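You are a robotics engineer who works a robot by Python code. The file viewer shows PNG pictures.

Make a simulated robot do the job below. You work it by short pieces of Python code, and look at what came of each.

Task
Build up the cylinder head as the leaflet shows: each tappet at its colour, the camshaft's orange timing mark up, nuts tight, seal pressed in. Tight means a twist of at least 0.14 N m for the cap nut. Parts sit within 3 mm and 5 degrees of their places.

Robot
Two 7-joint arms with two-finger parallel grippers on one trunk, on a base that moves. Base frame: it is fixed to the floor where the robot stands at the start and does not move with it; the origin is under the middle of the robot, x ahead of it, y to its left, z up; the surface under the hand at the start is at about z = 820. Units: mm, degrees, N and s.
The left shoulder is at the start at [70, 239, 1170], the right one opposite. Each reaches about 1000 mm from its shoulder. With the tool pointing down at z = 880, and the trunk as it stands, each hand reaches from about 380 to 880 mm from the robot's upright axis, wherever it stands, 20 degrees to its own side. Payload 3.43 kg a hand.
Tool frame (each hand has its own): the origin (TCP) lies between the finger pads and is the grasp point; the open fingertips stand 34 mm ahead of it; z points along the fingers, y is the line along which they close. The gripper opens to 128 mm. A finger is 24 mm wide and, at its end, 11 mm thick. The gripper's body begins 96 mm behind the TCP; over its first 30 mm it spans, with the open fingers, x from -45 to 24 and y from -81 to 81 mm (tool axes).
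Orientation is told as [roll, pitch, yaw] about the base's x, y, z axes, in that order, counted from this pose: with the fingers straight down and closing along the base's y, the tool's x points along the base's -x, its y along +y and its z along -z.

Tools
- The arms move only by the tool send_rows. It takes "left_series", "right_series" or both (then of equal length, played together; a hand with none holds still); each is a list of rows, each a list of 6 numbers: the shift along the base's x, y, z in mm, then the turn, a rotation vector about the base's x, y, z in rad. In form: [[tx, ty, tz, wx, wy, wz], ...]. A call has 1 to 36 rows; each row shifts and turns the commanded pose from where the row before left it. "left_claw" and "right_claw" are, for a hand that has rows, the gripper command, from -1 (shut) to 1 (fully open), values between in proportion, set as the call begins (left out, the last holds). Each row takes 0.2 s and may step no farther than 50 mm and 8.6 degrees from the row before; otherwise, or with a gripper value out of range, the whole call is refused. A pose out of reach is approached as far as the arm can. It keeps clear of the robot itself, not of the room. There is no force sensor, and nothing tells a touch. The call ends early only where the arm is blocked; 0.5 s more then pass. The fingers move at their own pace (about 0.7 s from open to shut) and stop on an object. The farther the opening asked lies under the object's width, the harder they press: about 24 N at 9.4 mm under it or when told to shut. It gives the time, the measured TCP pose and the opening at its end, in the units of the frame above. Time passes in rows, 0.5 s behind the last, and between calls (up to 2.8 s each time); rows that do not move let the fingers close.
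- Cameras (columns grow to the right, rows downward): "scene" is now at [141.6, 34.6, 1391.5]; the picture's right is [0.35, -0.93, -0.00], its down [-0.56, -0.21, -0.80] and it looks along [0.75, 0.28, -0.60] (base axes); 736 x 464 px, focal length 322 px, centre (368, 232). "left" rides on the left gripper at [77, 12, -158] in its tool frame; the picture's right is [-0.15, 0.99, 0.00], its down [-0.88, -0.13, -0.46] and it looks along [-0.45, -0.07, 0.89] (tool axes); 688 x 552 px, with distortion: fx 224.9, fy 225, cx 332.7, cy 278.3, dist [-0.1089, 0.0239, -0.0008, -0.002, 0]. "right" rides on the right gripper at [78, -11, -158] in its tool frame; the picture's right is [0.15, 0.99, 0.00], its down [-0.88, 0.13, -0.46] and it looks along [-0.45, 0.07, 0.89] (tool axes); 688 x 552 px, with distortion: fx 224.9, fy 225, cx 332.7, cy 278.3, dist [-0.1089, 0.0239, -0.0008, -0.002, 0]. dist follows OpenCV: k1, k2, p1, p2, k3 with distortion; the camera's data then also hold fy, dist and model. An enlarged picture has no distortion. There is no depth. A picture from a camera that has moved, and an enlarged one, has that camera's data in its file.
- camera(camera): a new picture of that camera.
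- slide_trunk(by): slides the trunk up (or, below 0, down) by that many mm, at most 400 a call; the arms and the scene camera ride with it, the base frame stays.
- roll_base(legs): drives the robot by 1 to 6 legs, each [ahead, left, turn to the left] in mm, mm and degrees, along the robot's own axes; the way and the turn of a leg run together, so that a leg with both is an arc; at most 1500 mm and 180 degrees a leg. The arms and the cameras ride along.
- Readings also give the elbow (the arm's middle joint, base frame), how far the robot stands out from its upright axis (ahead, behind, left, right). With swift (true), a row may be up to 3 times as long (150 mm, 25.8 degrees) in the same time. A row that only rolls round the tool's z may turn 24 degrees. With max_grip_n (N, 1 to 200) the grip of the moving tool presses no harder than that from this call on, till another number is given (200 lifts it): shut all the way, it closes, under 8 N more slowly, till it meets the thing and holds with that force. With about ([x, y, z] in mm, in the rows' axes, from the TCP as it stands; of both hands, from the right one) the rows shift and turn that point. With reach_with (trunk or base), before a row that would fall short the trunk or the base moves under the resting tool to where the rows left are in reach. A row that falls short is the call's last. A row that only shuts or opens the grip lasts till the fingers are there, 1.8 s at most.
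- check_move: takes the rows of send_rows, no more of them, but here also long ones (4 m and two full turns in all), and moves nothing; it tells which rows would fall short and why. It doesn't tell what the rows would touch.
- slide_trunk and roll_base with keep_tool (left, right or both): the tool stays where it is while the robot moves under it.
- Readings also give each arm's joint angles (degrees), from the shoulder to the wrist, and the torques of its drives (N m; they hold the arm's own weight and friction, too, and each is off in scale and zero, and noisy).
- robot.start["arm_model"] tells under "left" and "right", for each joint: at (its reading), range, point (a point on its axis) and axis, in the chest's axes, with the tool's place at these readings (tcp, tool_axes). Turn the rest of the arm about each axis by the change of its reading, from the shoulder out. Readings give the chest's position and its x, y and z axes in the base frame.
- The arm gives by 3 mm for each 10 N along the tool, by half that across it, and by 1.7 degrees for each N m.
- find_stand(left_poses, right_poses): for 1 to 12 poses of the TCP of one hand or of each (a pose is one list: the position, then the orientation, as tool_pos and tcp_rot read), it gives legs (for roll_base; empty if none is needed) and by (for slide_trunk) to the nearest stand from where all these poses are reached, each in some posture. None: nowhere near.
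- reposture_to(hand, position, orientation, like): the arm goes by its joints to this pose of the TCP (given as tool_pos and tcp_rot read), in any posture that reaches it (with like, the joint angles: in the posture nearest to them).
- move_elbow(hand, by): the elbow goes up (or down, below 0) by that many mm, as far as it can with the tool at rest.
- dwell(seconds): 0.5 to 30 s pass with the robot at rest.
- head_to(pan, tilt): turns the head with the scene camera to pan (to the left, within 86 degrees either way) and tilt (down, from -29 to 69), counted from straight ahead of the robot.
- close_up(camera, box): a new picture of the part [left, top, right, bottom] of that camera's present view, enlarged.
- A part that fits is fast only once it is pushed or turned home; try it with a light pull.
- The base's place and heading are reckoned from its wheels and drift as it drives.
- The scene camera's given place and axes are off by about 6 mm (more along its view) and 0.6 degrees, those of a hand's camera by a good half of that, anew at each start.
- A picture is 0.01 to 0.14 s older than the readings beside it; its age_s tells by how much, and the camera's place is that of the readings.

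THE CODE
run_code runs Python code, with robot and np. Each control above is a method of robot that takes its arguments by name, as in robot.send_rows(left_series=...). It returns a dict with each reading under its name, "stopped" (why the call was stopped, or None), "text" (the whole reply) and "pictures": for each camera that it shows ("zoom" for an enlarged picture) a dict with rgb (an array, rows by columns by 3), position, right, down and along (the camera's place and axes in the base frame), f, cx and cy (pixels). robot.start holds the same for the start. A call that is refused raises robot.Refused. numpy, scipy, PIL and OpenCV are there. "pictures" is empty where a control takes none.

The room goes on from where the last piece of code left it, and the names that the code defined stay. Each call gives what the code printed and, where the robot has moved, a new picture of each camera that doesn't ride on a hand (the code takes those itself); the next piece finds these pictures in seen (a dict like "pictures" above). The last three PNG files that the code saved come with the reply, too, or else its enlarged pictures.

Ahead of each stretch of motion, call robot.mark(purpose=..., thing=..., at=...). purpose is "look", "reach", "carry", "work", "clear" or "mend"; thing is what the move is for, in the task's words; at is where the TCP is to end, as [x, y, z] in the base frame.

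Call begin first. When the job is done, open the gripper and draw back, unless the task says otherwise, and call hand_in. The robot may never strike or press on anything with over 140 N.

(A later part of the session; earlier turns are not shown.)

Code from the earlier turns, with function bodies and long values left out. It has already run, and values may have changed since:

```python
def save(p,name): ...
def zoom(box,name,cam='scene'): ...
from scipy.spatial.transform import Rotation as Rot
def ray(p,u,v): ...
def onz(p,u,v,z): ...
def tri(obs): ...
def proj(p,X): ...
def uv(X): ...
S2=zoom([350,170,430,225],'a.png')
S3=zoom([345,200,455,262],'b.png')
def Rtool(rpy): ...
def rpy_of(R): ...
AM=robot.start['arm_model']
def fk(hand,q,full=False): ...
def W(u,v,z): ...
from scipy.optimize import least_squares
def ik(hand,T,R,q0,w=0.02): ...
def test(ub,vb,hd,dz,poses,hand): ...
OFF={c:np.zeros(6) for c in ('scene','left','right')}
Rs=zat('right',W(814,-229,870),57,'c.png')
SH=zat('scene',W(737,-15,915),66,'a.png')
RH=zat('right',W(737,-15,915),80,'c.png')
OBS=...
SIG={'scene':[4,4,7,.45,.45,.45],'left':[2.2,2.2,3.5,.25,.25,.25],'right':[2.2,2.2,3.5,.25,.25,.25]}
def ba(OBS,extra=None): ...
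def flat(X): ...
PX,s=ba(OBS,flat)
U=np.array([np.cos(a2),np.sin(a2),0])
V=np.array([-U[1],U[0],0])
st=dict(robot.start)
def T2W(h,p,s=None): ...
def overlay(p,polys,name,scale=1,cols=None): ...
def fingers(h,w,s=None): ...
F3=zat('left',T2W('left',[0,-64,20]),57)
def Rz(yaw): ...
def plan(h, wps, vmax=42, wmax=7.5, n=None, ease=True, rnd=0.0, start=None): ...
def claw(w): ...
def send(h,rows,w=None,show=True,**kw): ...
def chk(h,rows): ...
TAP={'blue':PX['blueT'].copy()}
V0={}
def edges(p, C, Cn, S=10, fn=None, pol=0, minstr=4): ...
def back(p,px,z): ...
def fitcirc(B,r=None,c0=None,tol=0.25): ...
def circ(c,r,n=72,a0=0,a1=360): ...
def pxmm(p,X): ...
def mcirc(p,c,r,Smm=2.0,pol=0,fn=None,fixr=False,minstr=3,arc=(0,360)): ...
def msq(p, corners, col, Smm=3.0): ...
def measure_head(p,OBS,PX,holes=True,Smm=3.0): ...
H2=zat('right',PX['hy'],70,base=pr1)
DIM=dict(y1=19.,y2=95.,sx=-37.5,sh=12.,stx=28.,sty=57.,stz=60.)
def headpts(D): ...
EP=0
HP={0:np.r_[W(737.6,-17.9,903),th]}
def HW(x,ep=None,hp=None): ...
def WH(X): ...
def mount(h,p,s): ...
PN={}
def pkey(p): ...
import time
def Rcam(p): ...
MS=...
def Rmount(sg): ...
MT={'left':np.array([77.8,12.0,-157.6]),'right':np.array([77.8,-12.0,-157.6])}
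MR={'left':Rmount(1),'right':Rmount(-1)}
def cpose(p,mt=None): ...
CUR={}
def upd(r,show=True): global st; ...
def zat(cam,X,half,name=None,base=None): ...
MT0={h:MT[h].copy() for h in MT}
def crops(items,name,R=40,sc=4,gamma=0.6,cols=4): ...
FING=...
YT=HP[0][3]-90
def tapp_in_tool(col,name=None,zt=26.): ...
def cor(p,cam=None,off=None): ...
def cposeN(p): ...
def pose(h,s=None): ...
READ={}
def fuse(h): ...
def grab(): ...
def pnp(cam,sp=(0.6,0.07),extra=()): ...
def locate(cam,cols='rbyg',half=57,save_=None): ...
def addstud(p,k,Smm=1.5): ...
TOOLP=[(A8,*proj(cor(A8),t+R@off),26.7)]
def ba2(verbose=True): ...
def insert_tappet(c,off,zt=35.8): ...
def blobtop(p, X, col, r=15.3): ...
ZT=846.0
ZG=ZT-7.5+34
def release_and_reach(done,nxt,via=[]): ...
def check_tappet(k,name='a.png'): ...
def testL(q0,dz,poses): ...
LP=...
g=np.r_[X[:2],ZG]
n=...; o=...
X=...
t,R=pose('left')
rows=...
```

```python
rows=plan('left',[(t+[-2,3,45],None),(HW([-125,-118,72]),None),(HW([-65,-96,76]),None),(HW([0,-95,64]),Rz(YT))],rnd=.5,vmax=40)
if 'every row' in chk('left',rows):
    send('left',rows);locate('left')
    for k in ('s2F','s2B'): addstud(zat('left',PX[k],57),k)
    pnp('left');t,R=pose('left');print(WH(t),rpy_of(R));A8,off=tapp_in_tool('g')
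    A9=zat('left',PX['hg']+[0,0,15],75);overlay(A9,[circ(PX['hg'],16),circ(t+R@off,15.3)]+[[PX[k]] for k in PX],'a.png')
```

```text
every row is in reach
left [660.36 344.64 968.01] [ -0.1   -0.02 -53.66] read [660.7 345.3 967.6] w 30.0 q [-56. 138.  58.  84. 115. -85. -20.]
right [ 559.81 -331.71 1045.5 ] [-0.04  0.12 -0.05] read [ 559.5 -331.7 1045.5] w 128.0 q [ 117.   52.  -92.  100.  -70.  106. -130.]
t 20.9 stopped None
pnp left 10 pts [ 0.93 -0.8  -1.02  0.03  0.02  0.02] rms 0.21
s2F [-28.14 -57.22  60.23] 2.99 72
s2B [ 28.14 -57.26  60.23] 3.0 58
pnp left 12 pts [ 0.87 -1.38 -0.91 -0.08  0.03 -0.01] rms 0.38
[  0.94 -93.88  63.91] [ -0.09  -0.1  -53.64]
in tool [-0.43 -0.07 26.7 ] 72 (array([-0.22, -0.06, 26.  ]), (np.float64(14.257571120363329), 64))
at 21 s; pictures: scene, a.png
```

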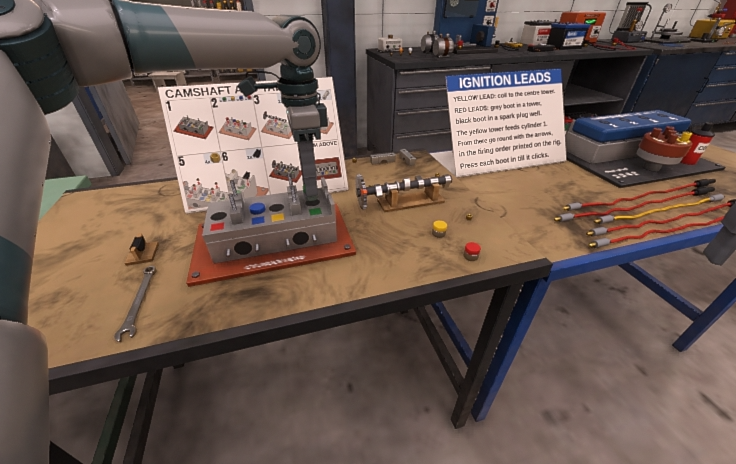

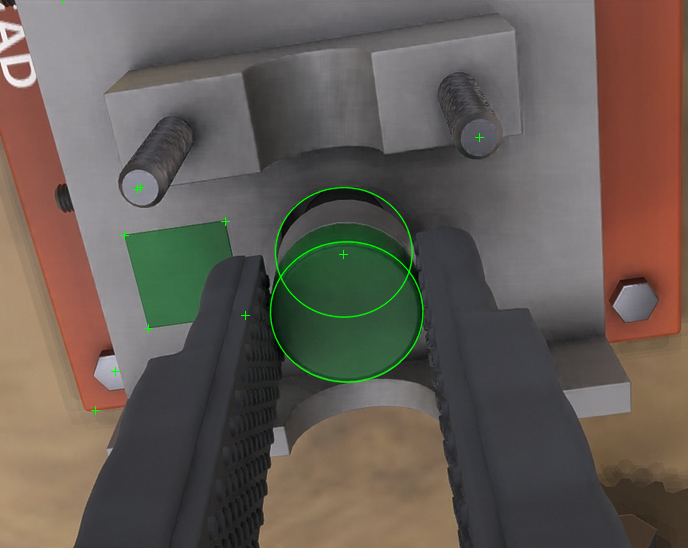

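```python
ba2(1);A8,off=tapp_in_tool('g');t,R=pose('left');print(WH(t),rpy_of(R))
insert_tappet('g',off,35.5)
A8,off2=tapp_in_tool('g','a.png');F5=zat('scene',PX['hg']+[0,0,15],61,'b.png')
```

```text
scene [ 2.92  1.27 -1.14 -0.2   0.85  0.39] +- [2.02 2.28 1.87 0.18 0.16 0.1 ]
left [-0.1  -0.16  0.13 -0.33 -0.13  0.03] +- [0.37 0.37 1.28 0.07 0.08 0.09]
right [ 2.36  0.1   4.04  0.41 -0.18 -0.19] +- [1.91 1.33 1.74 0.11 0.1  0.1 ]
{'y1': 19.01, 'y2': 95.13, 'sx': -37.95, 'sh': 11.99, 'stx': 28.12, 'sty': 57.03, 'stz': 60.43} {0: array([604.28, 420.76, 903.8 ,  36.34])} +- [0.61 0.62 1.39 0.1 ] finger [0.88 0.03] {'left': array([  78.59,   11.84, -158.46]), 'right': array([  77.73,  -12.2 , -157.41])} rms 0.6100086909263034
in tool [-0.46 -0.07 26.7 ] 72 (array([-0.22, -0.05, 26.  ]), (np.float64(14.286767225234875), 65))
[  0.91 -94.1   63.91] [ -0.09  -0.04 -53.62]
left [659.59 343.8  939.54] [ -0.11  -0.09 -53.69] read [659.6 344.5 939.8] w 30.0 q [-58. 137.  57.  86. 114. -82. -19.]
t 22.1 stopped None
pnp left 10 pts [ 1.34  0.34 -0.2   0.01  0.05 -0.04] rms 0.17
TCP in head [  0.42 -95.17  36.05]
in tool [-0.41 -0.05 26.7 ] 72 (array([-0.21, -0.04, 26.  ]), (np.float64(14.29882097621191), 72))
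at 22 s; pictures: scene, a.png, b.png
```

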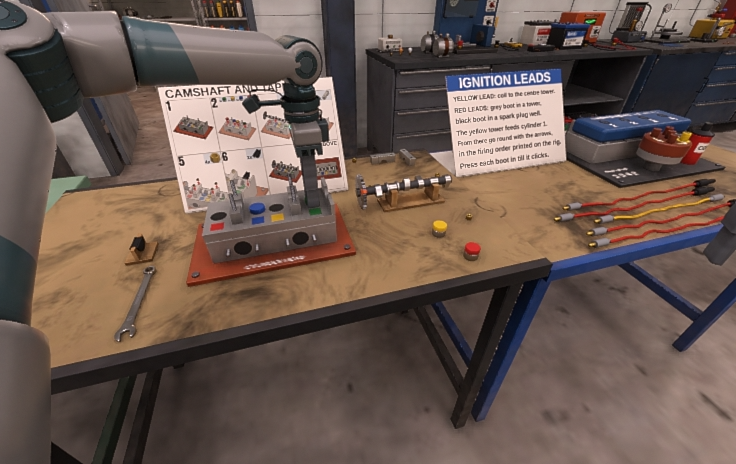

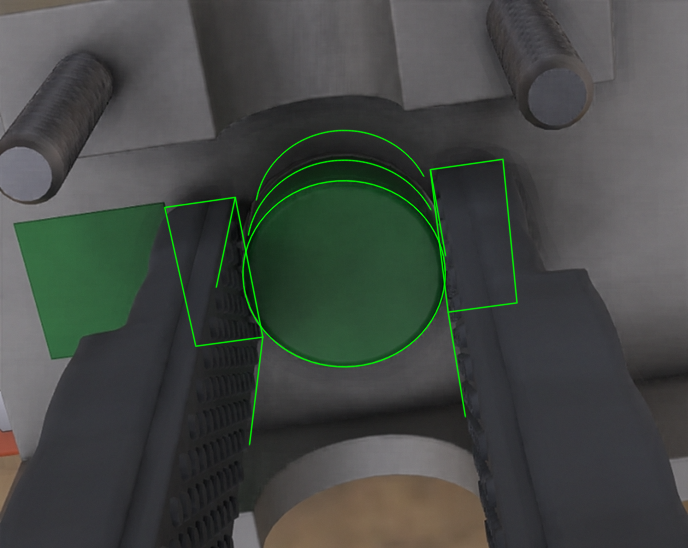

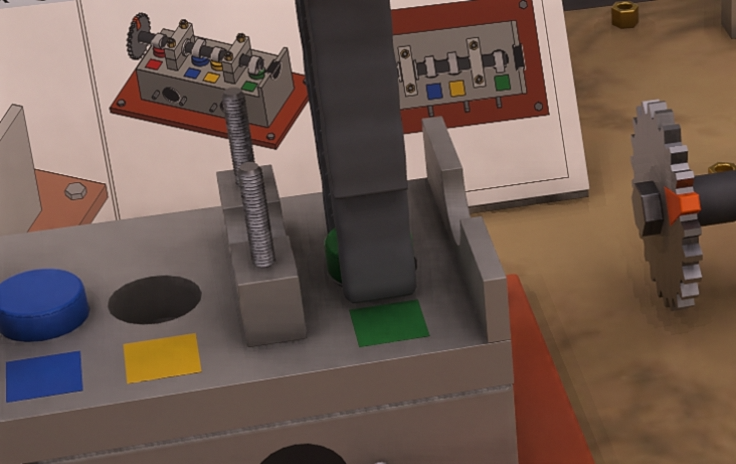

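```python
locate('scene');locate('right')
C1=zat('scene',W(815,-350,868),61,'a.png');C2=zat('right',W(815,-350,868),57,'b.png');C3=zat('left',W(815,-240,868),57,'c.png')
```

```text
pnp scene 45 pts [-0.1   0.3   0.76 -0.01  0.   -0.02] rms 0.18
pnp right 1 pts [ 0.13 -0.24 -0.2   0.02  0.05 -0.04] rms 0.06
at 22 s; pictures: a.png, b.png, c.png
```

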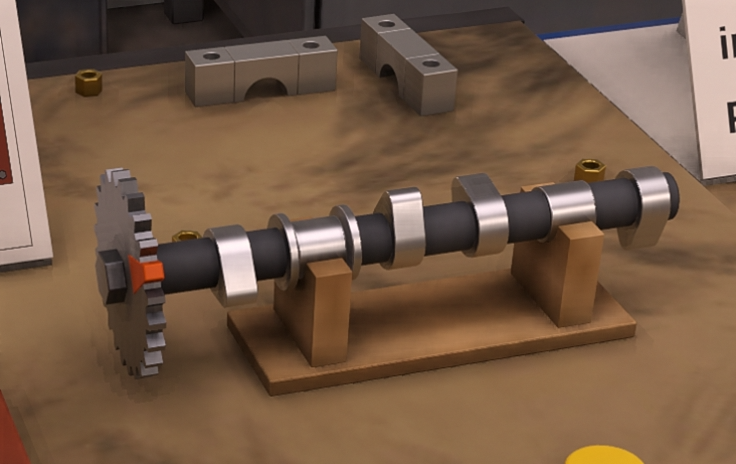

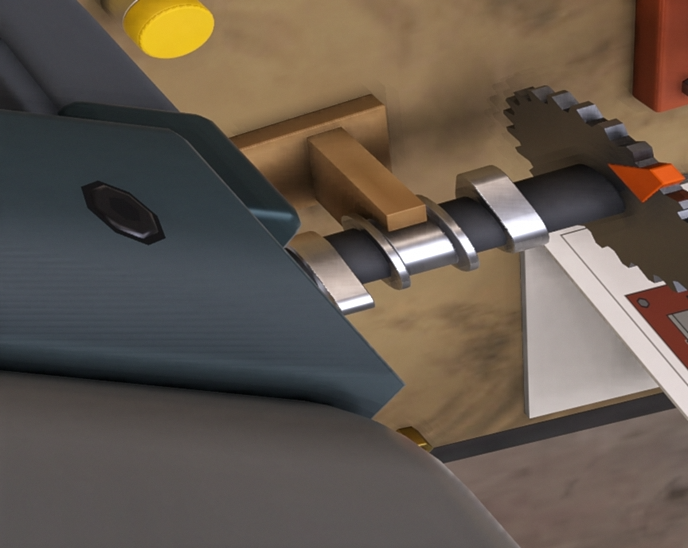

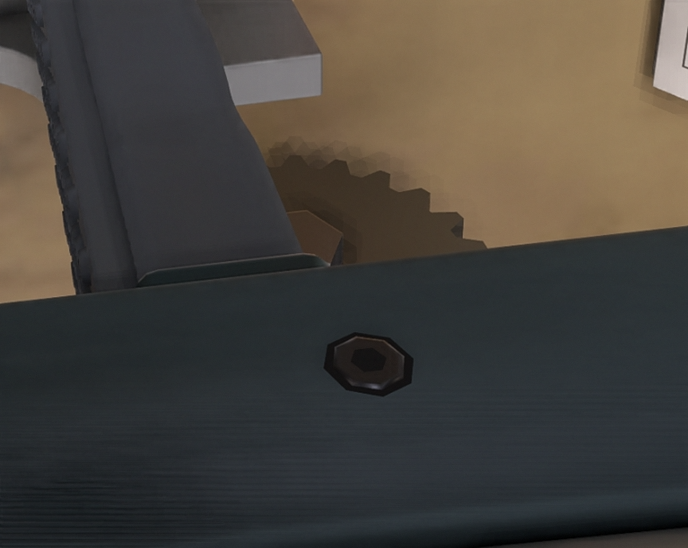

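```python
def T3(ob): return tri([(cor(p),u,v) for p,u,v in ob])
F3['cam']='left';Rs['cam']='right'
mk=T3([(C1,153,273),(S3,137,243),(Rs,290,240),(C2,667,176),(F3,357,508)]);print(WH(mk[0]),mk[1])
bo=T3([(C1,104,277),(S3,90,237),(F3,447,512)]);print(WH(bo[0]),bo[1])
# camshaft frame: cp=[x,y,z,yaw,pitch]
def CR(cp): return Rot.from_euler('xz',[cp[4],cp[3]],degrees=True).as_matrix()
def CW(cp,x): return cp[:3]+np.array(x,float)@CR(cp).T
def ring(cp,y,r,n=48):
    t=np.linspace(0,2*np.pi,n);return CW(cp,np.c_[r*np.cos(t),y+0*t,r*np.sin(t)])
def silh(p,cp,y0,y1,r,n=8):
    q=cor(p);o=(q['position']-cp[:3])@CR(cp);d=np.hypot(o[0],o[2]);a=np.arctan2(o[2],o[0]);b=np.arccos(r/d);ys=np.linspace(y0,y1,n)
    return [CW(cp,np.c_[r*np.cos(a+s*b)+0*ys,ys,r*np.sin(a+s*b)+0*ys]) for s in (1,-1)]
CP=np.r_[bo[0]-V*150,HP[0][3],0]
def camdraw(p,cp,name,r=10,scale=1.5):
    L=[]
    L+=silh(p,cp,-108,140,r)
    for y in (95,19,-19,-95): L+=[ring(cp,y-6,13),ring(cp,y+6,13)]
    for y in (57-11,57+11): L.append(ring(cp,y,14))
    L+=[ring(cp,138,40),ring(cp,144,40)]
    overlay(p,L,name,scale=scale)
camdraw(C1,CP,'a.png');camdraw(V0['right','camend'],CP,'b.png');camdraw(C2,CP,'c.png')
```

```text
[  33.89 -222.96  -12.61] [1.07, 0.21, 0.38, 0.1, 0.96]
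[  68.59 -212.8   -32.52] [0.91, 0.26, 0.7]
at 22 s; pictures: a.png, b.png, c.png
```

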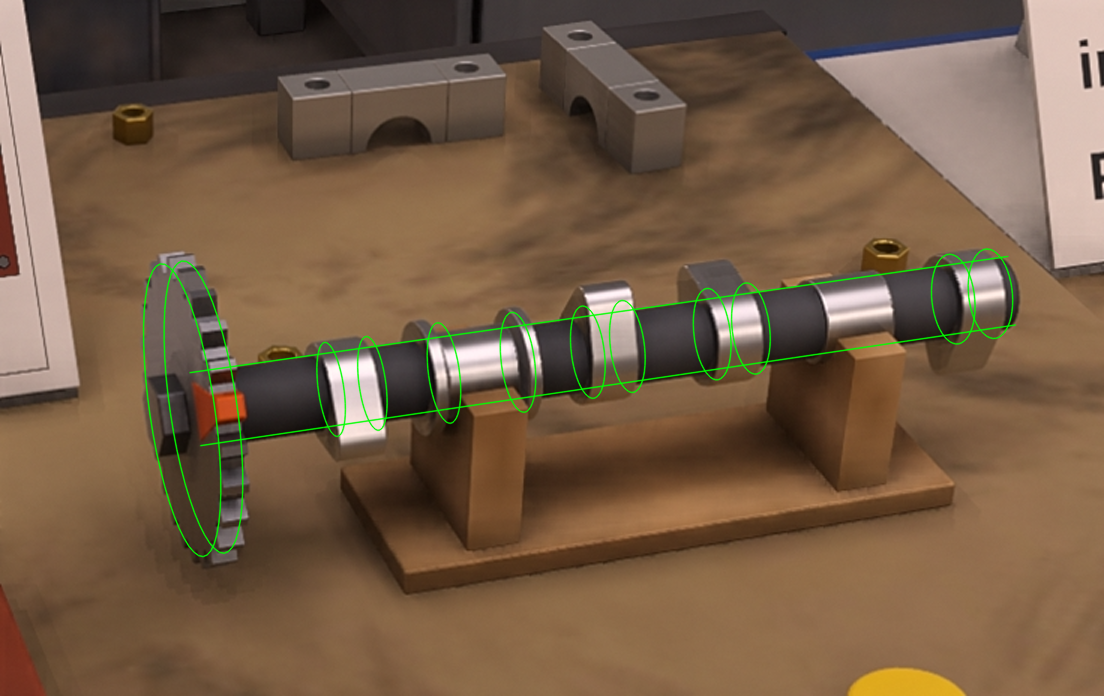

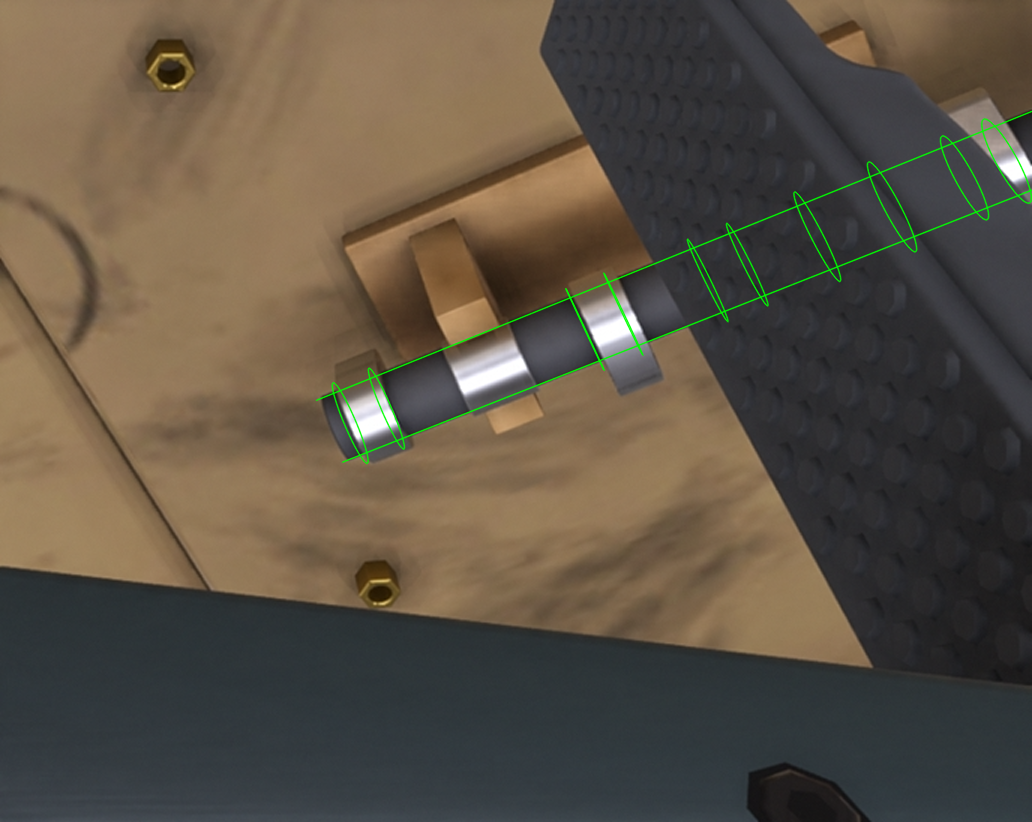

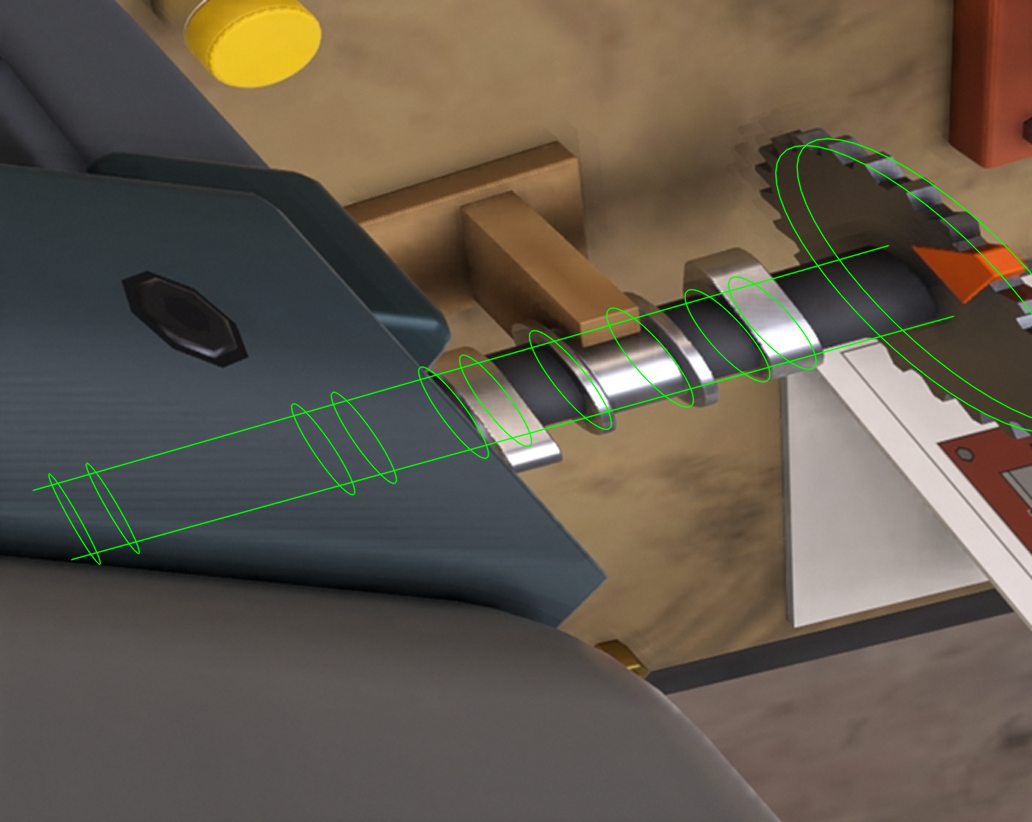

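```python
def RH_(yaw=0,tilt=0):
    # tool orientation in head frame terms: yaw from head's heading, tilt>0 leans the hand toward the robot
    hp=HP[EP];Vh=Rot.from_euler('z',hp[3],degrees=True).apply([0,1,0])
    return Rot.from_rotvec(-Vh*np.radians(tilt)).as_matrix()@Rz(hp[3]+yaw)
print(RH_(-90,40)[:,2]@U)
for k,(p,u,v,z) in {'nutA':(S3,None,None,0),'nutB':(S3,588,80,828),'nutC':(S3,173,168,828),'nutD':(S2,77,181,828),'cap1':(S2,303,152,842),'cap2':(S2,496,141,842)}.items():
    if u is None: X=onz(cor(V0['right','camend']),114,48,828)
    else: X=onz(cor(p),u,v,z)
    PX[k]=X;print(k,WH(X),uv(X))
def tcp_at(X,R,d): return X-R[:,2]*d
PA={'yellow':(np.r_[TAP['yellow'][:2],ZG],RH_(-90)),'red':(np.r_[TAP['red'][:2],ZG],RH_(-90)),'hr':(HW([0,95,36]),RH_(-90)),'hrup':(HW([0,95,110]),RH_(-90)),
'campick':(tcp_at(HW([68.6,-340,-32.5]),RH_(-90,40),28),RH_(-90,40)),'camplace':(tcp_at(HW([0,22,24]),RH_(-90,-20),28),RH_(-90,-20)),'camup':(tcp_at(HW([0,22,110]),RH_(-90,-20),28),RH_(-90,-20))}
PB={k:(np.r_[PX[k][:2],857],RH_(-90)) for k in ('nutA','nutB','nutC','nutD','cap1','cap2')}
PB.update({'s1F':(HW([-28,57,90]),RH_(0)),'s1B':(HW([28,57,90]),RH_(0)),'s2F':(HW([-28,-57,90]),RH_(0))})
def testR(ub,vb,hd,dz,poses,hand='right',q0=None,pr=True):
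    B=W(ub,vb,1170+dz);Rb=Rot.from_euler('z',hd,degrees=True).as_matrix();rg=np.array(AM[hand]['range']);worst=999
    for name,(T,R) in poses.items():
        q,e=ik(hand,Rb.T@(T-B),Rb.T@R,np.array([90,10,-90,90,-90,90,0.]) if q0 is None else np.array(q0,float));m=np.minimum(q-rg[:,0],rg[:,1]-q).min()-e;worst=min(worst,m)
        if pr: print('  ',name,np.round(q),round(e,1),'elbow z',round(fk(hand,q,True)[2][3][2]+1170+dz))
    return worst
best=[]
for ub in (260,300):
  for vb in (-120,-60,0,60):
    for hd in (20,36,52):
        a=max((testR(ub,vb,hd,dz,PA,pr=False),dz) for dz in (50,180));b=testR(ub,vb,hd,0,{k:PB[k] for k in ('nutD','cap2','s1F','s1B')},pr=False)
        best.append((round(min(a[0],b)),ub,vb,hd,round(a[0]),a[1],round(b)))
for b in sorted(best)[::-1][:10]: print(b)
```

```text
0.6427874920125637
nutA [ -44.95 -466.84  -75.8 ] [ 691.43 -485.53  828.  ]
nutB [ 179.63 -491.51  -75.8 ] [ 916.03 -510.06  828.  ]
nutC [ 164.63 -277.45  -75.8 ] [ 900.9  -296.01  828.  ]
nutD [ 354.55 -278.95  -75.8 ] [1090.83 -297.39  828.  ]
cap1 [ 328.01 -368.38  -61.8 ] [1064.34 -386.84  842.  ]
cap2 [ 314.61 -448.2   -61.8 ] [1050.98 -466.67  842.  ]
(5, 300, 0, 52, 5, 180, 12)
(4, 260, 60, 52, 4, 50, 12)
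(4, 260, 0, 52, 4, 180, 18)
(3, 300, 60, 36, 3, 50, 18)
(1, 260, 0, 36, 1, 50, 5)
(0, 300, 60, 52, 0, 50, 6)
(0, 300, 0, 36, 0, 180, 24)
(-5, 300, -60, 52, -5, 180, 20)
(-5, 260, 60, 36, 7, 50, -5)
(-8, 260, -60, 52, -8, 180, 25)
at 22 s; pictures: none, as the robot has not moved
```

```python
print('A')
for ub in (160,200):
  for vb in (-120,-60):
    for hd in (36,46):
        print(ub,vb,hd,[round(testR(ub,vb,hd,dz,PA,pr=False)) for dz in (-50,50)])
print('B')
for ub in (290,320):
  for vb in (-120,-60):
    for hd in (36,46):
        print(ub,vb,hd,[round(testR(ub,vb,hd,dz,PB,pr=False)) for dz in (-50,50)])
rng=np.random.default_rng(0);rg=np.array(AM['left']['range'])
B=W(300,-90,1170);Rb=Rot.from_euler('z',36.3,degrees=True).as_matrix()
for nm,T,R in [('sealpick',W(776,261,880),RH_(0)),('sealplace',HW([0,-129,55]),RH_(0))]:
    for i in range(10):
        q,e=ik('left',Rb.T@(T-B),Rb.T@R,rng.uniform(rg[:,0],rg[:,1]),w=0.001)
        if e<2: print(nm,np.round(q),np.round(fk('left',q,True)[2][3]))
```

```text
A
160 -120 36 [6, 9]
160 -120 46 [-3, 3]
160 -60 36 [8, 11]
160 -60 46 [2, 6]
200 -120 36 [-5, 2]
200 -120 46 [-34, -17]
200 -60 36 [2, 5]
200 -60 46 [-17, -1]
B
290 -120 36 [9, 12]
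290 -120 46 [3, 7]
290 -60 36 [13, 16]
290 -60 46 [8, 12]
320 -120 36 [4, 8]
320 -120 46 [-7, 3]
320 -60 36 [8, 12]
320 -60 46 [4, 7]
sealpick [121. -18. 142. 123. -99. -42. -87.] [432. 126. 194.]
sealpick [121. -18. 142. 123. -99. -42. -87.] [432. 126. 194.]
sealpick [  76.   66.  -82.  123.  -97.   89. -123.] [265. 615. -44.]
sealpick [  90.   66.  -99.  123.  -95.   82. -122.] [271. 615.  -4.]
sealpick [ -51.  131.   24.  123.  -84.   49. -122.] [311. 550. 165.]
sealplace [ 103.    9. -100.  115.   99.  -77.  104.] [483. 270.  94.]
sealplace [ 103.    9. -100.  115.   99.  -77.  104.] [483. 270.  94.]
sealplace [ 103.    9. -100.  115.   99.  -77.  104.] [483. 270.  94.]
sealplace [ 103.    9. -101.  115.  -81.   77.  -76.] [483. 269.  97.]
at 22 s; pictures: none, as the robot has not moved
```

```python
for dz in (-120,0): print(dz);testR(0,0,0,dz,PA,'left',[90,10,-95,90,99,-80,0])
print('seal by right');testR(290,-60,36.3,0,{'sealpick':(W(776,261,880),RH_(0))})
print('seal by left, present branch')
for dz in (-100,0): testR(290,-90,36.3,dz,{'sealpick':(W(776,261,880),RH_(0)),'sealplace':(HW([0,-129,55]),RH_(0))},'left',st['left_joint angles'])
print('A');testR(170,-70,36.3,0,PA)
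print('B');testR(290,-70,36.3,0,PB)
```

```text
-120
   yellow [  99.   11. -100.   55.  102.  -88.  -11.] 0.0 elbow z 1111
   red [100.   8. -99.  66. 102. -87.   3.] 0.0 elbow z 1120
   hr [ 115.   68. -105.   97.  100.  -98.  -26.] 0.0 elbow z 1124
   hrup [ 127.   65. -111.   92.  106. -102.  -28.] 0.0 elbow z 1170
   campick [ 100.   15. -108.   67.   65.  -80.    2.] 0.0 elbow z 1119
   camplace [ 114.   52. -113.   71.  121. -104.  -35.] 0.0 elbow z 1157
   camup [ 124.   47. -120.   64.  128. -109.  -38.] 0.0 elbow z 1212
0
   yellow [ 88.  10. -99.  54.  95. -81. -10.] 0.0 elbow z 1156
   red [  89.    8. -100.   65.   94.  -81.    4.] 0.0 elbow z 1161
   hr [ 97.  71. -99. 100.  92. -88. -25.] 0.0 elbow z 1188
   hrup [ 108.   70. -101.   98.   97.  -94.  -25.] 0.0 elbow z 1220
   campick [  90.   14. -108.   65.   57.  -75.    7.] 0.0 elbow z 1164
   camplace [  98.   55. -104.   75.  113.  -96.  -35.] 0.0 elbow z 1204
   camup [ 110.   53. -110.   73.  119. -101.  -35.] 0.0 elbow z 1256
seal by right
   sealpick [ 82. -23. -90.  66. -98.  87. -91.] 22.7 elbow z 1121
seal by left, present branch
   sealpick [-44. 126.  36. 122. 106. -66.  51.] 0.0 elbow z 1245
   sealplace [-66. 147.  83. 127. 109. -69.  92.] 130.9 elbow z 1222
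   sealpick [-53. 130.  28. 121.  96. -52.  57.] 0.0 elbow z 1321
   sealplace [-66. 147.  70. 130. 100. -57.  93.] 145.9 elbow z 1315
A
   yellow [ 87.  60. -97. 123. -96.  83. -27.] 0.0 elbow z 1153
   red [ 85.  71. -97. 137. -99.  84. -24.] 0.0 elbow z 1152
   hr [ 93.  -3. -94.  79. -86.  86.  -7.] 0.0 elbow z 1195
   hrup [101.  -4. -93.  78. -79.  89.  -9.] 0.0 elbow z 1249
   campick [  81.   58.  -95.  126. -141.   71.  -11.] 0.0 elbow z 1126
   camplace [ 94.   2. -96.  69. -66.  94. -23.] 0.0 elbow z 1195
   camup [102.   1. -97.  67. -58.  98. -24.] 0.0 elbow z 1259
B
   nutA [  82.   80.  -96.  131. -100.   81.  -38.] 0.0 elbow z 1152
   nutB [ 85.  57. -95.  88. -92.  81. -59.] 0.0 elbow z 1146
   nutC [ 86.  40. -96.  99. -94.  82. -31.] 0.0 elbow z 1144
   nutD [ 85.  17. -93.  41. -90.  83. -66.] 0.0 elbow z 1131
   cap1 [ 85.  29. -93.  52. -90.  83. -67.] 0.0 elbow z 1134
   cap2 [ 85.  35. -93.  52. -90.  83. -73.] 0.0 elbow z 1135
   s1F [ 99.   2. -90. 110. -81.  88. -72.] 0.0 elbow z 1238
   s1B [ 98.   3. -91. 101. -81.  88. -82.] 0.0 elbow z 1235
   s2F [ 99.  17. -90. 123. -81.  88. -74.] 0.0 elbow z 1238
at 22 s; pictures: none, as the robot has not moved
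```

```python
t,R=pose('left')
robot.mark(purpose='clear',thing='green tappet',at=[400.,520.,1130.])
send('left',[[0]*6],w=52,show=False)
upd(robot.slide_trunk(by=140))
holes_open='ry'
rowsL=plan('left',[([400,520,1130],Rz(-45))]);rowsR=plan('right',[([485,-315,1120],Rz(-60))],n=len(rowsL))
print(len(rowsL));tx=robot.check_move(left_series=rowsL,right_series=rowsR)['text'];print(tx)
F5=zat('scene',PX['hy']+[0,0,15],70,'b.png')
```

```text
left [ 661.25  344.75 1079.27] [ -0.09  -0.03 -53.56] read [ 661.2  345.3 1078.2] w 51.8 q [-59. 137.  58.  86. 113. -83. -19.]
right [ 559.43 -331.88 1184.17] [-0.08  0.15 -0.04] read [ 560.3 -331.6 1184.3] w 128.0 q [ 117.   52.  -92.  100.  -70.  106. -130.]
t 25.1 stopped None
10
every row is in reach
at 25 s; pictures: scene, b.png
```

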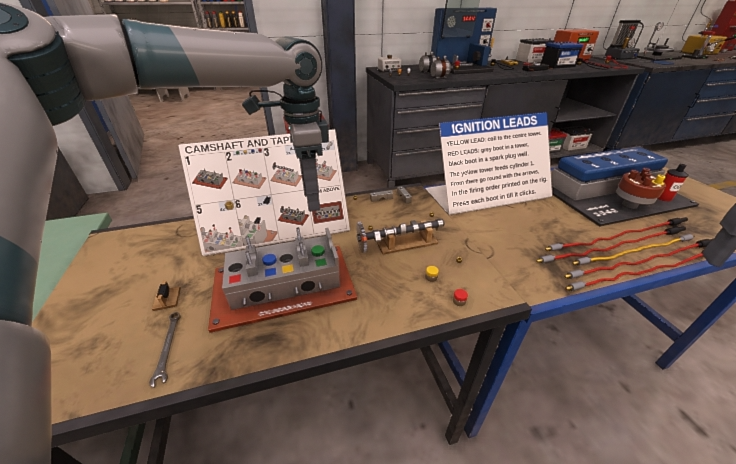

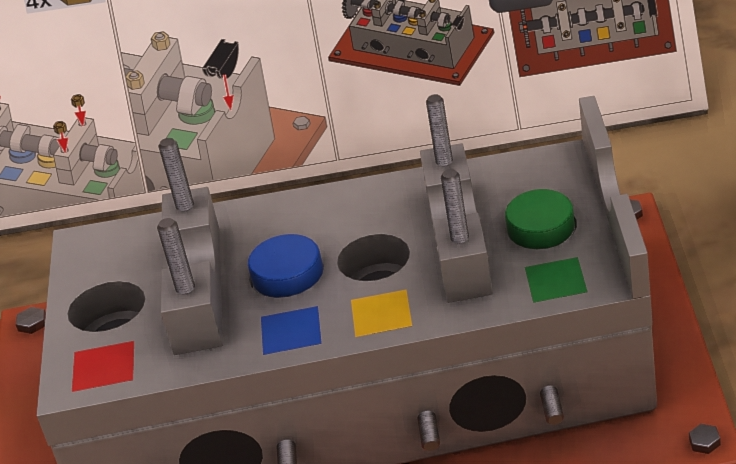

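```python
locate('left');locate('scene')
C4=zat('left',CW(CP,[0,100,0]),57,'c.png')
G1=zat('right',T2W('right',[0,64,20]),57);G2=zat('right',T2W('right',[0,-64,20]),57)
its=[]
for G,sy in((G1,1),(G2,-1)):
    for sx in (1,-1): its.append((G,*proj(cor(G),T2W('right',[12*sx,64.8*sy,34]))))
crops(its,'a.png',R=40,sc=3)
robot.mark(purpose='clear',thing='green tappet',at=[400.,520.,1130.])
send('left',rowsL)
d=W(170,-70,0)[:2]-np.array(st['robot x, y, heading'][:2]);tt=np.radians(HP[0][3]+.1)
Vm=np.array([[np.sin(tt),-(1-np.cos(tt))],[1-np.cos(tt),np.sin(tt)]])/tt;ab=np.linalg.solve(Vm,d);print(ab)
robot.mark(purpose='reach',thing='yellow tappet',at=[float(x) for x in np.r_[TAP['yellow'][:2],ZG]])
r=robot.roll_base(legs=[[float(ab[0]),float(ab[1]),float(np.degrees(tt))]]);EP=1;HP[1]=HP[0].copy();upd(r);print(r['text'])
```

```text
pnp left 27 pts [ 0.19 -0.22  0.09  0.02 -0.    0.05] rms 0.18
pnp scene 56 pts [-0.06  0.19  0.61 -0.01 -0.   -0.  ] rms 0.18
left [ 397.78  518.83 1130.96] [ -0.01   0.01 -44.89] read [ 398.5  519.4 1131.4] w 51.8 q [ -22.   96.   48.  117.  107. -110.  -12.]
right [ 557.97 -330.91 1184.86] [-0.15  0.12 -0.05] read [ 557.5 -330.4 1185. ] w 128.0 q [ 117.   52.  -92.  100.  -70.  106. -130.]
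t 28.5 stopped None
[188.38 -11.43]
left [ 193.62  701.92 1130.42] [-0.11  0.09 -8.88] read [ 193.6  701.3 1130.2] w 51.8 q [ -22.   96.   48.  117.  107. -110.  -12.]
right [ 823.96  109.22 1184.22] [-0.11  0.18 36.  ] read [ 823.9  109.4 1183.4] w 128.0 q [ 117.   52.  -92.  100.  -70.  106. -130.]
t 31.0 stopped None
t: 31.0
left_tool_pos: [193.6, 701.3, 1130.2]
left_tcp_rot: [-0.1, 0.1, -8.9]
left_width: 51.8
left_joint angles: [-22.4, 95.7, 48.0, 116.7, 106.9, -110.0, -11.9]
left_joint torques: [10.74, 17.65, 10.13, -2.36, -0.05, 0.03, 0.04]
left_elbow: [-121.1, 651.3, 1244.1]
right_tool_pos: [823.9, 109.4, 1183.4]
right_tcp_rot: [-0.1, 0.2, 36.0]
right_width: 128.0
right_joint angles: [117.0, 52.4, -92.2, 100.2, -70.0, 105.7, -129.7]
right_joint torques: [18.48, -6.72, 12.51, -4.63, -0.24, 0.18, 0.23]
right_elbow: [771.5, -213.5, 1320.8]
trunk travel left (down, up): [-671.0, 269.0]
robot x, y, heading: [179.4, 49.5, 36.3]
stands out: [615.0, 299.0, 739.0, 633.0]
chest position: [179.1, 51.2, 1190.7]
chest axes: [[0.8085, 0.5885, -0.0035], [-0.5885, 0.8085, -0.0008], [0.0024, 0.0027, 1.0]]
head pan, tilt: [20.8, 36.4]
at 31 s; pictures: scene, c.png, a.png
```

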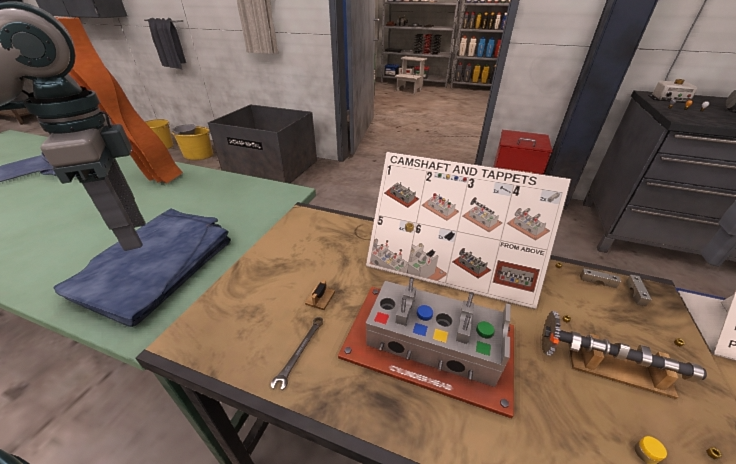

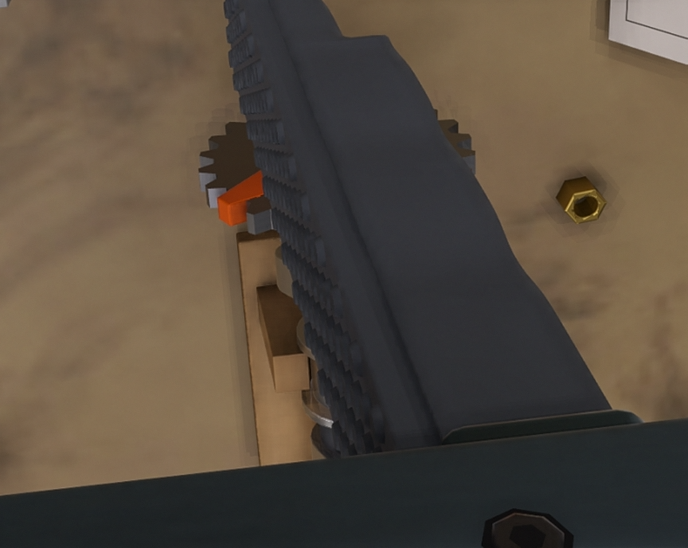

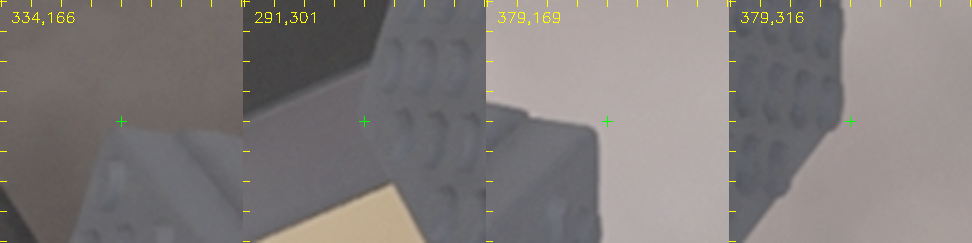

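```python
FING+=[(G1,1,1,330,168),(G1,-1,1,289,302),(G2,1,-1,376,171),(G2,-1,-1,376,316)]
def relocate(cams=('scene',),Smm=7):
    # find the head anew after a drive
    H=headpts(DIM);ob=[]
    for cam in cams:
        for c in 'rbyg':
            X=(PX[c+'FL']+PX[c+'BR'])/2;p=zat(cam,X,57 if cam!='scene' else 61);ks=[c+x for x in('FL','FR','BR','BL')]
            for k,cn in zip(ks,msq(p,np.array([PX[k] for k in ks]),c,Smm)):
                if cn is not None: ob.append((p,k,cn))
    z=HP[EP][2]
    def f(x): return np.concatenate([proj(cor(p),HW(H[k],hp=np.r_[x[0],x[1],z,x[2]]))-cn for p,k,cn in ob])
    s=least_squares(f,HP[EP][[0,1,3]],loss='soft_l1');HP[EP]=np.r_[s.x[0],s.x[1],z,s.x[2]];print(len(ob),HP,np.sqrt(np.mean(s.fun**2)))
    PX.update(dict(zip(H,HW(list(H.values())))))
relocate();locate('scene')
robot.mark(purpose='look',thing='tappets and camshaft',at=[float(x) for x in pose('right')[0]])
upd(robot.head_to(pan=-8,tilt=42))
locate('scene');locate('right',half=60);locate('left',half=60)
ba2(1);save(CUR['right']['rgb'] is None or CUR['right'],'a.png');save(CUR['left'],'b.png')
```

```text
16 {0: array([604.28, 420.76, 903.8 ,  36.34]), 1: array([606.85, 415.93, 903.8 ,  35.67])} 0.2982587611377096
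pnp scene 45 pts [ 0.1   0.28  0.87 -0.    0.01  0.01] rms 0.14
right [ 823.45  107.98 1185.14] [-0.11  0.08 35.99] read [ 823.5  108.3 1184.7] w 128.0 q [ 117.   52.  -92.  100.  -70.  106. -130.]
t 32.4 stopped None
pnp scene 45 pts [ 0.08  0.04  1.4   0.02  0.02 -0.  ] rms 0.14
pnp right 43 pts [-0.74  0.44 -0.11 -0.11  0.04 -0.01] rms 0.27
Traceback (most recent call last):
  File "code43", line 18, in <module>
    locate('scene');locate('right',half=60);locate('left',half=60)
                                            ~~~~~~^^^^^^^^^^^^^^^^
  File "code26", line 38, in locate
    pnp(cam)
    ~~~^^^^^
  File "code26", line 30, in pnp
    s=least_squares(f,PN.get(k,np.zeros(6)),loss='soft_l1');PN[k]=s.x
  File "code26", line 29, in f
    def f(x): return np.r_[np.concatenate([(proj(cor(p,off=OFF[cam]+x),X)-[u,v])/.6 for p,X,u,v in ob]),(x-m)/np.repeat(sp,3)]
                           ~~~~~~~~~~~~~~^^^^^^^^^^^^^^^^^^^^^^^^^^^^^^^^^^^^^^^^^^^^^^^^^^^^^^^^^^^^^^
ValueError: need at least one array to concatenate
at 32 s; pictures: scene, 253_zoom.png, 254_zoom.png, 255_zoom.png
```

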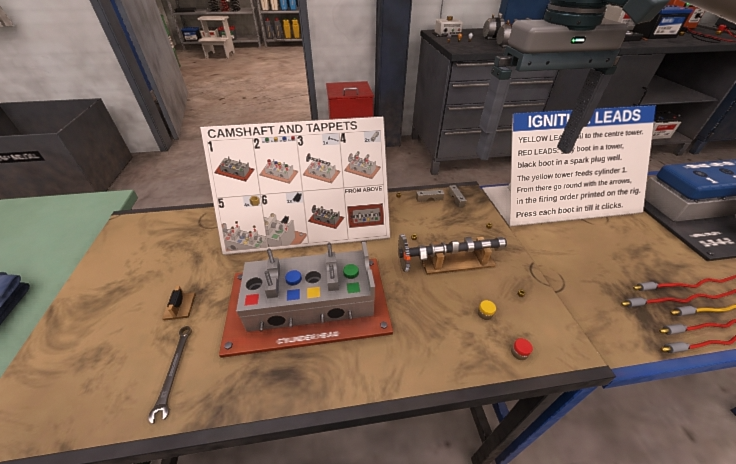

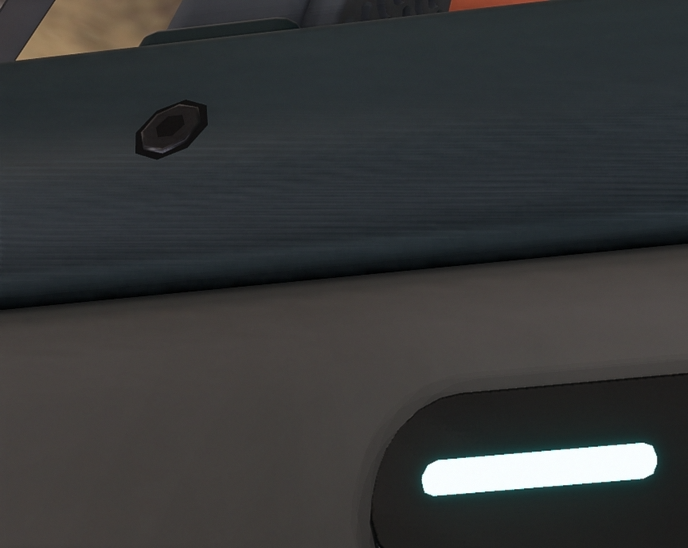

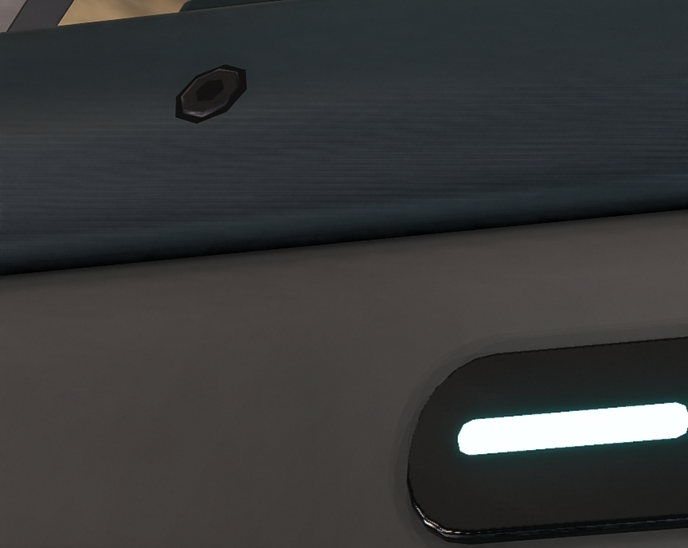

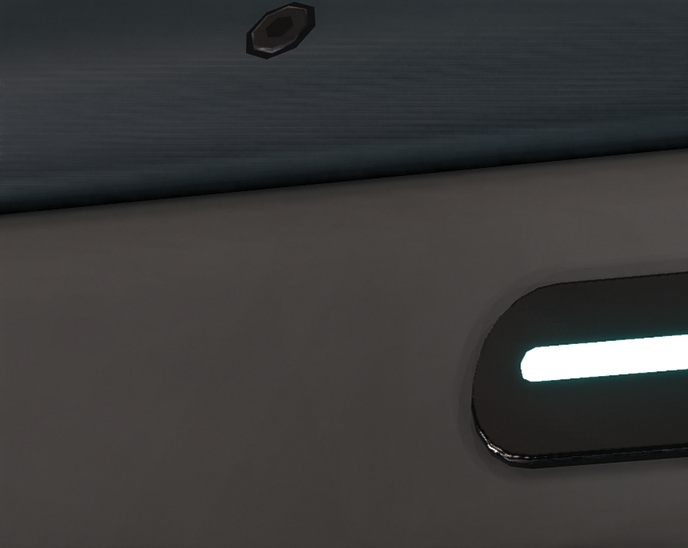

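```python
from scipy.sparse import lil_matrix
LOC={}
def WHe(X,ep):
    hp=HP[ep];return (np.array(X,float)-hp[:3])@Rot.from_euler('z',hp[3],degrees=True).as_matrix()
def triH(ob):
    # triangulate in the head's frame across stands
    A=np.zeros((3,3));b=np.zeros(3);Rr=[]
    for p,u,v in ob:
        o,d=ray(cor(p),u,v);e=p.get('ep',0);o2=WHe(o,e);d2=WHe(o+d,e)-o2;M=np.eye(3)-np.outer(d2,d2);A+=M;b+=M@o2;Rr.append((o2,M))
    X=np.linalg.solve(A,b);return X,[round(float(np.linalg.norm(M@(X-o))),2) for o,M in Rr]
def onzH(p,u,v,z): 
    e=p.get('ep',0);return WHe(onz(cor(p),u,v,z+HP[e][2]),e)
def dedupe():
    for k in OBS:
        d={}
        for o in OBS[k]:
            p,u,v=o;H_,W_=p['rgb'].shape[:2];sc=np.hypot(u-W_/2,v-H_/2)/p['f']*1e3/p['f'];kk=pkey(p)
            if kk not in d or sc<d[kk][0]: d[kk]=(sc,o)
        OBS[k]=[x[1] for x in d.values()]
def ba2(verbose=True,sp=(0.6,0.07)):
    dedupe();cams=list(OFF);hk=headpts(DIM);dk=list(DIM);eps=list(HP);hs=['left','right']
    free=[k for k in OBS if k not in hk and len({pkey(o[0]) for o in OBS[k]})>1]
    G={}
    for k in OBS:
        if k in hk or k in free:
            for p,u,v in OBS[k]:
                g=G.setdefault(pkey(p),dict(p=p,k=[],xy=[],f=[],R=Rcam(p)));g['k'].append(k);g['xy'].append(((u-p['cx'])/p['f'],(v-p['cy'])/p['f']));g['f'].append(p['f'])
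    pk=sorted(G)
    for g in G.values(): g['xy']=np.array(g['xy']);g['f']=np.array(g['f'])[:,None]
    x0=np.r_[np.concatenate([OFF[c] for c in cams]),[DIM[k] for k in dk],np.concatenate([HP[e] for e in eps]),.7,0.,MT['left'],MT['right'],np.concatenate([PN.get(k,np.zeros(6)) for k in pk]),np.concatenate([triH(OBS[k])[0] for k in free])]
    i1=18;i2=i1+len(dk);i3=i2+4*len(eps);i4=i3+8;i5=i4+6*len(pk)
    mm={h:np.mean([m[0] for m in MS[h]]+[MT0[h]],0) for h in hs}
    def f(x,det=False):
        off={c:x[6*i:6*i+6] for i,c in enumerate(cams)};D=dict(zip(dk,x[i1:i2]));hp=dict(zip(eps,x[i2:i3].reshape(-1,4)));pn=dict(zip(pk,x[i4:i5].reshape(-1,6)));FX=dict(zip(free,x[i5:].reshape(-1,3)))
        mt=dict(zip(hs,x[i3+2:i4].reshape(2,3)));H=headpts(D);H.update(FX);res=[]
        Rh={e:Rot.from_euler('z',hp[e][3],degrees=True).as_matrix() for e in eps}
        O=np.array([off[k[0]]+pn[k] for k in pk]);RO=Rot.from_rotvec(np.radians(O[:,3:])).as_matrix()
        for k,o,Ro in zip(pk,O,RO):
            g=G[k];e=g['p'].get('ep',0);X=hp[e][:3]+np.array([H[n] for n in g['k']],float)@Rh[e].T
            Y=((X-g['p']['position'])@g['R']-o[:3])@Ro;r=(Y[:,:2]/Y[:,2:]-g['xy'])*g['f']/0.7;res.append(r.ravel())
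            if det:
                for n,ri in zip(g['k'],r):
                    if np.abs(ri).max()>4: print('out',n,k[0],np.array(k[1:]),ri)
        for p,sx,sy,u,v in FING:
            h=p['cam'];Y=((np.array([sx*(12+x[i3+1]),sy*(p['width']/2+x[i3]),34])-mt[h])@MR[h]-off[h][:3])@Rot.from_rotvec(np.radians(off[h][3:])).as_matrix()
            res.append((Y[:2]/Y[2]*p['f']+[p['cx']-u,p['cy']-v])/1.5)
            if det and np.abs(res[-1]).max()>2: print('finger',h,res[-1])
        for p,u,v,z in TOOLP:
            h=p['cam'];o=mt[h]+MR[h]@off[h][:3];d=MR[h]@Rot.from_rotvec(np.radians(off[h][3:])).apply([(u-p['cx'])/p['f'],(v-p['cy'])/p['f'],1])
            res.append([(o+d*(z-o[2])/d[2])[1]/0.1])
        for c in cams: res.append(off[c]/SIG[c])
        for k in pk: res.append((pn[k]-READ.get(k,0))/np.repeat(sp,3)/(1 if k in READ else 1.4))
        for h in hs: res.append((mt[h]-mm[h])/(0.8/np.sqrt(len(MS[h])+1)))
        res.append([x[i3]/2,x[i3+1]/1])
        if det: return off,D,hp,pn,FX,mt
        return np.concatenate(res)
    s=least_squares(f,x0,loss='soft_l1',x_scale='jac',max_nfev=20)
    off,D,hp,pn,FX,mt=f(s.x,True);OFF.update(off);DIM.update(D);HP.update(hp);PN.update(pn);LOC.update(FX);MT.update(mt)
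    H=headpts(DIM);PX.update(dict(zip(H,HW(list(H.values())))))
    sd=np.sqrt(np.diag(np.linalg.pinv(s.jac.T@s.jac)))
    if verbose:
        for i,c in enumerate(cams): print(c,OFF[c],'+-',sd[6*i:6*i+6])
        print({k:round(float(v),2) for k,v in DIM.items()},HP,'+-',sd[i2:i3],'finger',s.x[i3:i3+2],MT,'rms',np.sqrt(np.mean(s.fun**2)))
_pnp=pnp
def pnp(cam,**kw):
    k=pkey(CUR[cam])
    if not any(pkey(p)==k for n in headpts(DIM) for p,u,v in OBS.get(n,[])): print('pnp',cam,'nothing seen');return
    _pnp(cam,**kw)
TL={k:WHe(TAP[k],0) for k in ('yellow','red')}
NL={k:WHe(PX[k],0) for k in ('nutA','nutB','nutC','nutD','cap1','cap2')}
for k in TL:
    for cam in ('scene','right'):
        p=zat(cam,HW(TL[k]),60);c,n=blobtop(p,np.r_[HW(TL[k])[:2],ZT],k[0]);print(k,cam,WH(c),n,TL[k])
        if n>55: OBS[k+'T'].append((p,*proj(cor(p),c)))
t0=time.time();ba2(1);print(time.time()-t0,LOC)
CL=np.r_[68.6,-361.3,-32.5]
C5=zat('scene',HW(CL+[0,20,0]),61,'a.png');C6=zat('right',HW(CL+[0,20,0]),70,'b.png')
```

```text
yellow scene [ -80.33 -367.29  -57.8 ] 72 [ -81.17 -366.05  -56.61]
yellow right [ -80.82 -366.95  -57.8 ] 72 [ -81.17 -366.05  -56.61]
red scene [-171.86 -396.65  -57.8 ] 72 [-172.01 -395.44  -56.86]
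red right [-172.49 -396.51  -57.8 ] 72 [-172.01 -395.44  -56.86]
scene [ 2.12  2.16 -0.44 -0.17  0.88  0.39] +- [1.04 1.35 1.14 0.1  0.09 0.06]
left [-0.04 -0.2   0.13 -0.31 -0.13  0.03] +- [0.32 0.31 1.02 0.06 0.07 0.06]
right [ 2.87 -0.03  4.02  0.38 -0.14 -0.2 ] +- [0.38 0.47 0.98 0.1  0.06 0.06]
{'y1': 19.0, 'y2': 95.05, 'sx': -37.92, 'sh': 11.98, 'stx': 28.08, 'sty': 56.98, 'stz': 60.4} {0: array([604.03, 420.68, 903.9 ,  36.31]), 1: array([605.47, 415.88, 903.88,  35.67])} +- [0.42 0.46 0.93 0.07 0.79 0.73 1.06 0.09] finger [ 0.88 -0.03] {'left': array([  78.49,   11.75, -158.52]), 'right': array([  77.97,  -12.42, -157.57])} rms 0.5416747608197261
4.32929539680481 {'tBL': array([ 59.86, 119.52,  -0.28]), 'tFL': array([-59.56, 120.07,  -0.27]), 'plateFL': array([-98.36, 164.54, -74.68]), 'boltFL': array([-84.01, 149.12, -69.12]), 'boltFR': array([ -83.79, -149.01,  -69.56]), 'blueT0': array([-177.29,   31.86,  -59.09]), 'blueT': array([-188.4 ,  -19.05,  -57.66]), 'greenT': array([-195.69, -165.67,  -57.13]), 'yellowT': array([ -80.78, -366.75,  -57.09]), 'redT': array([-172.22, -396.08,  -57.06])}
at 32 s; pictures: a.png, b.png
```

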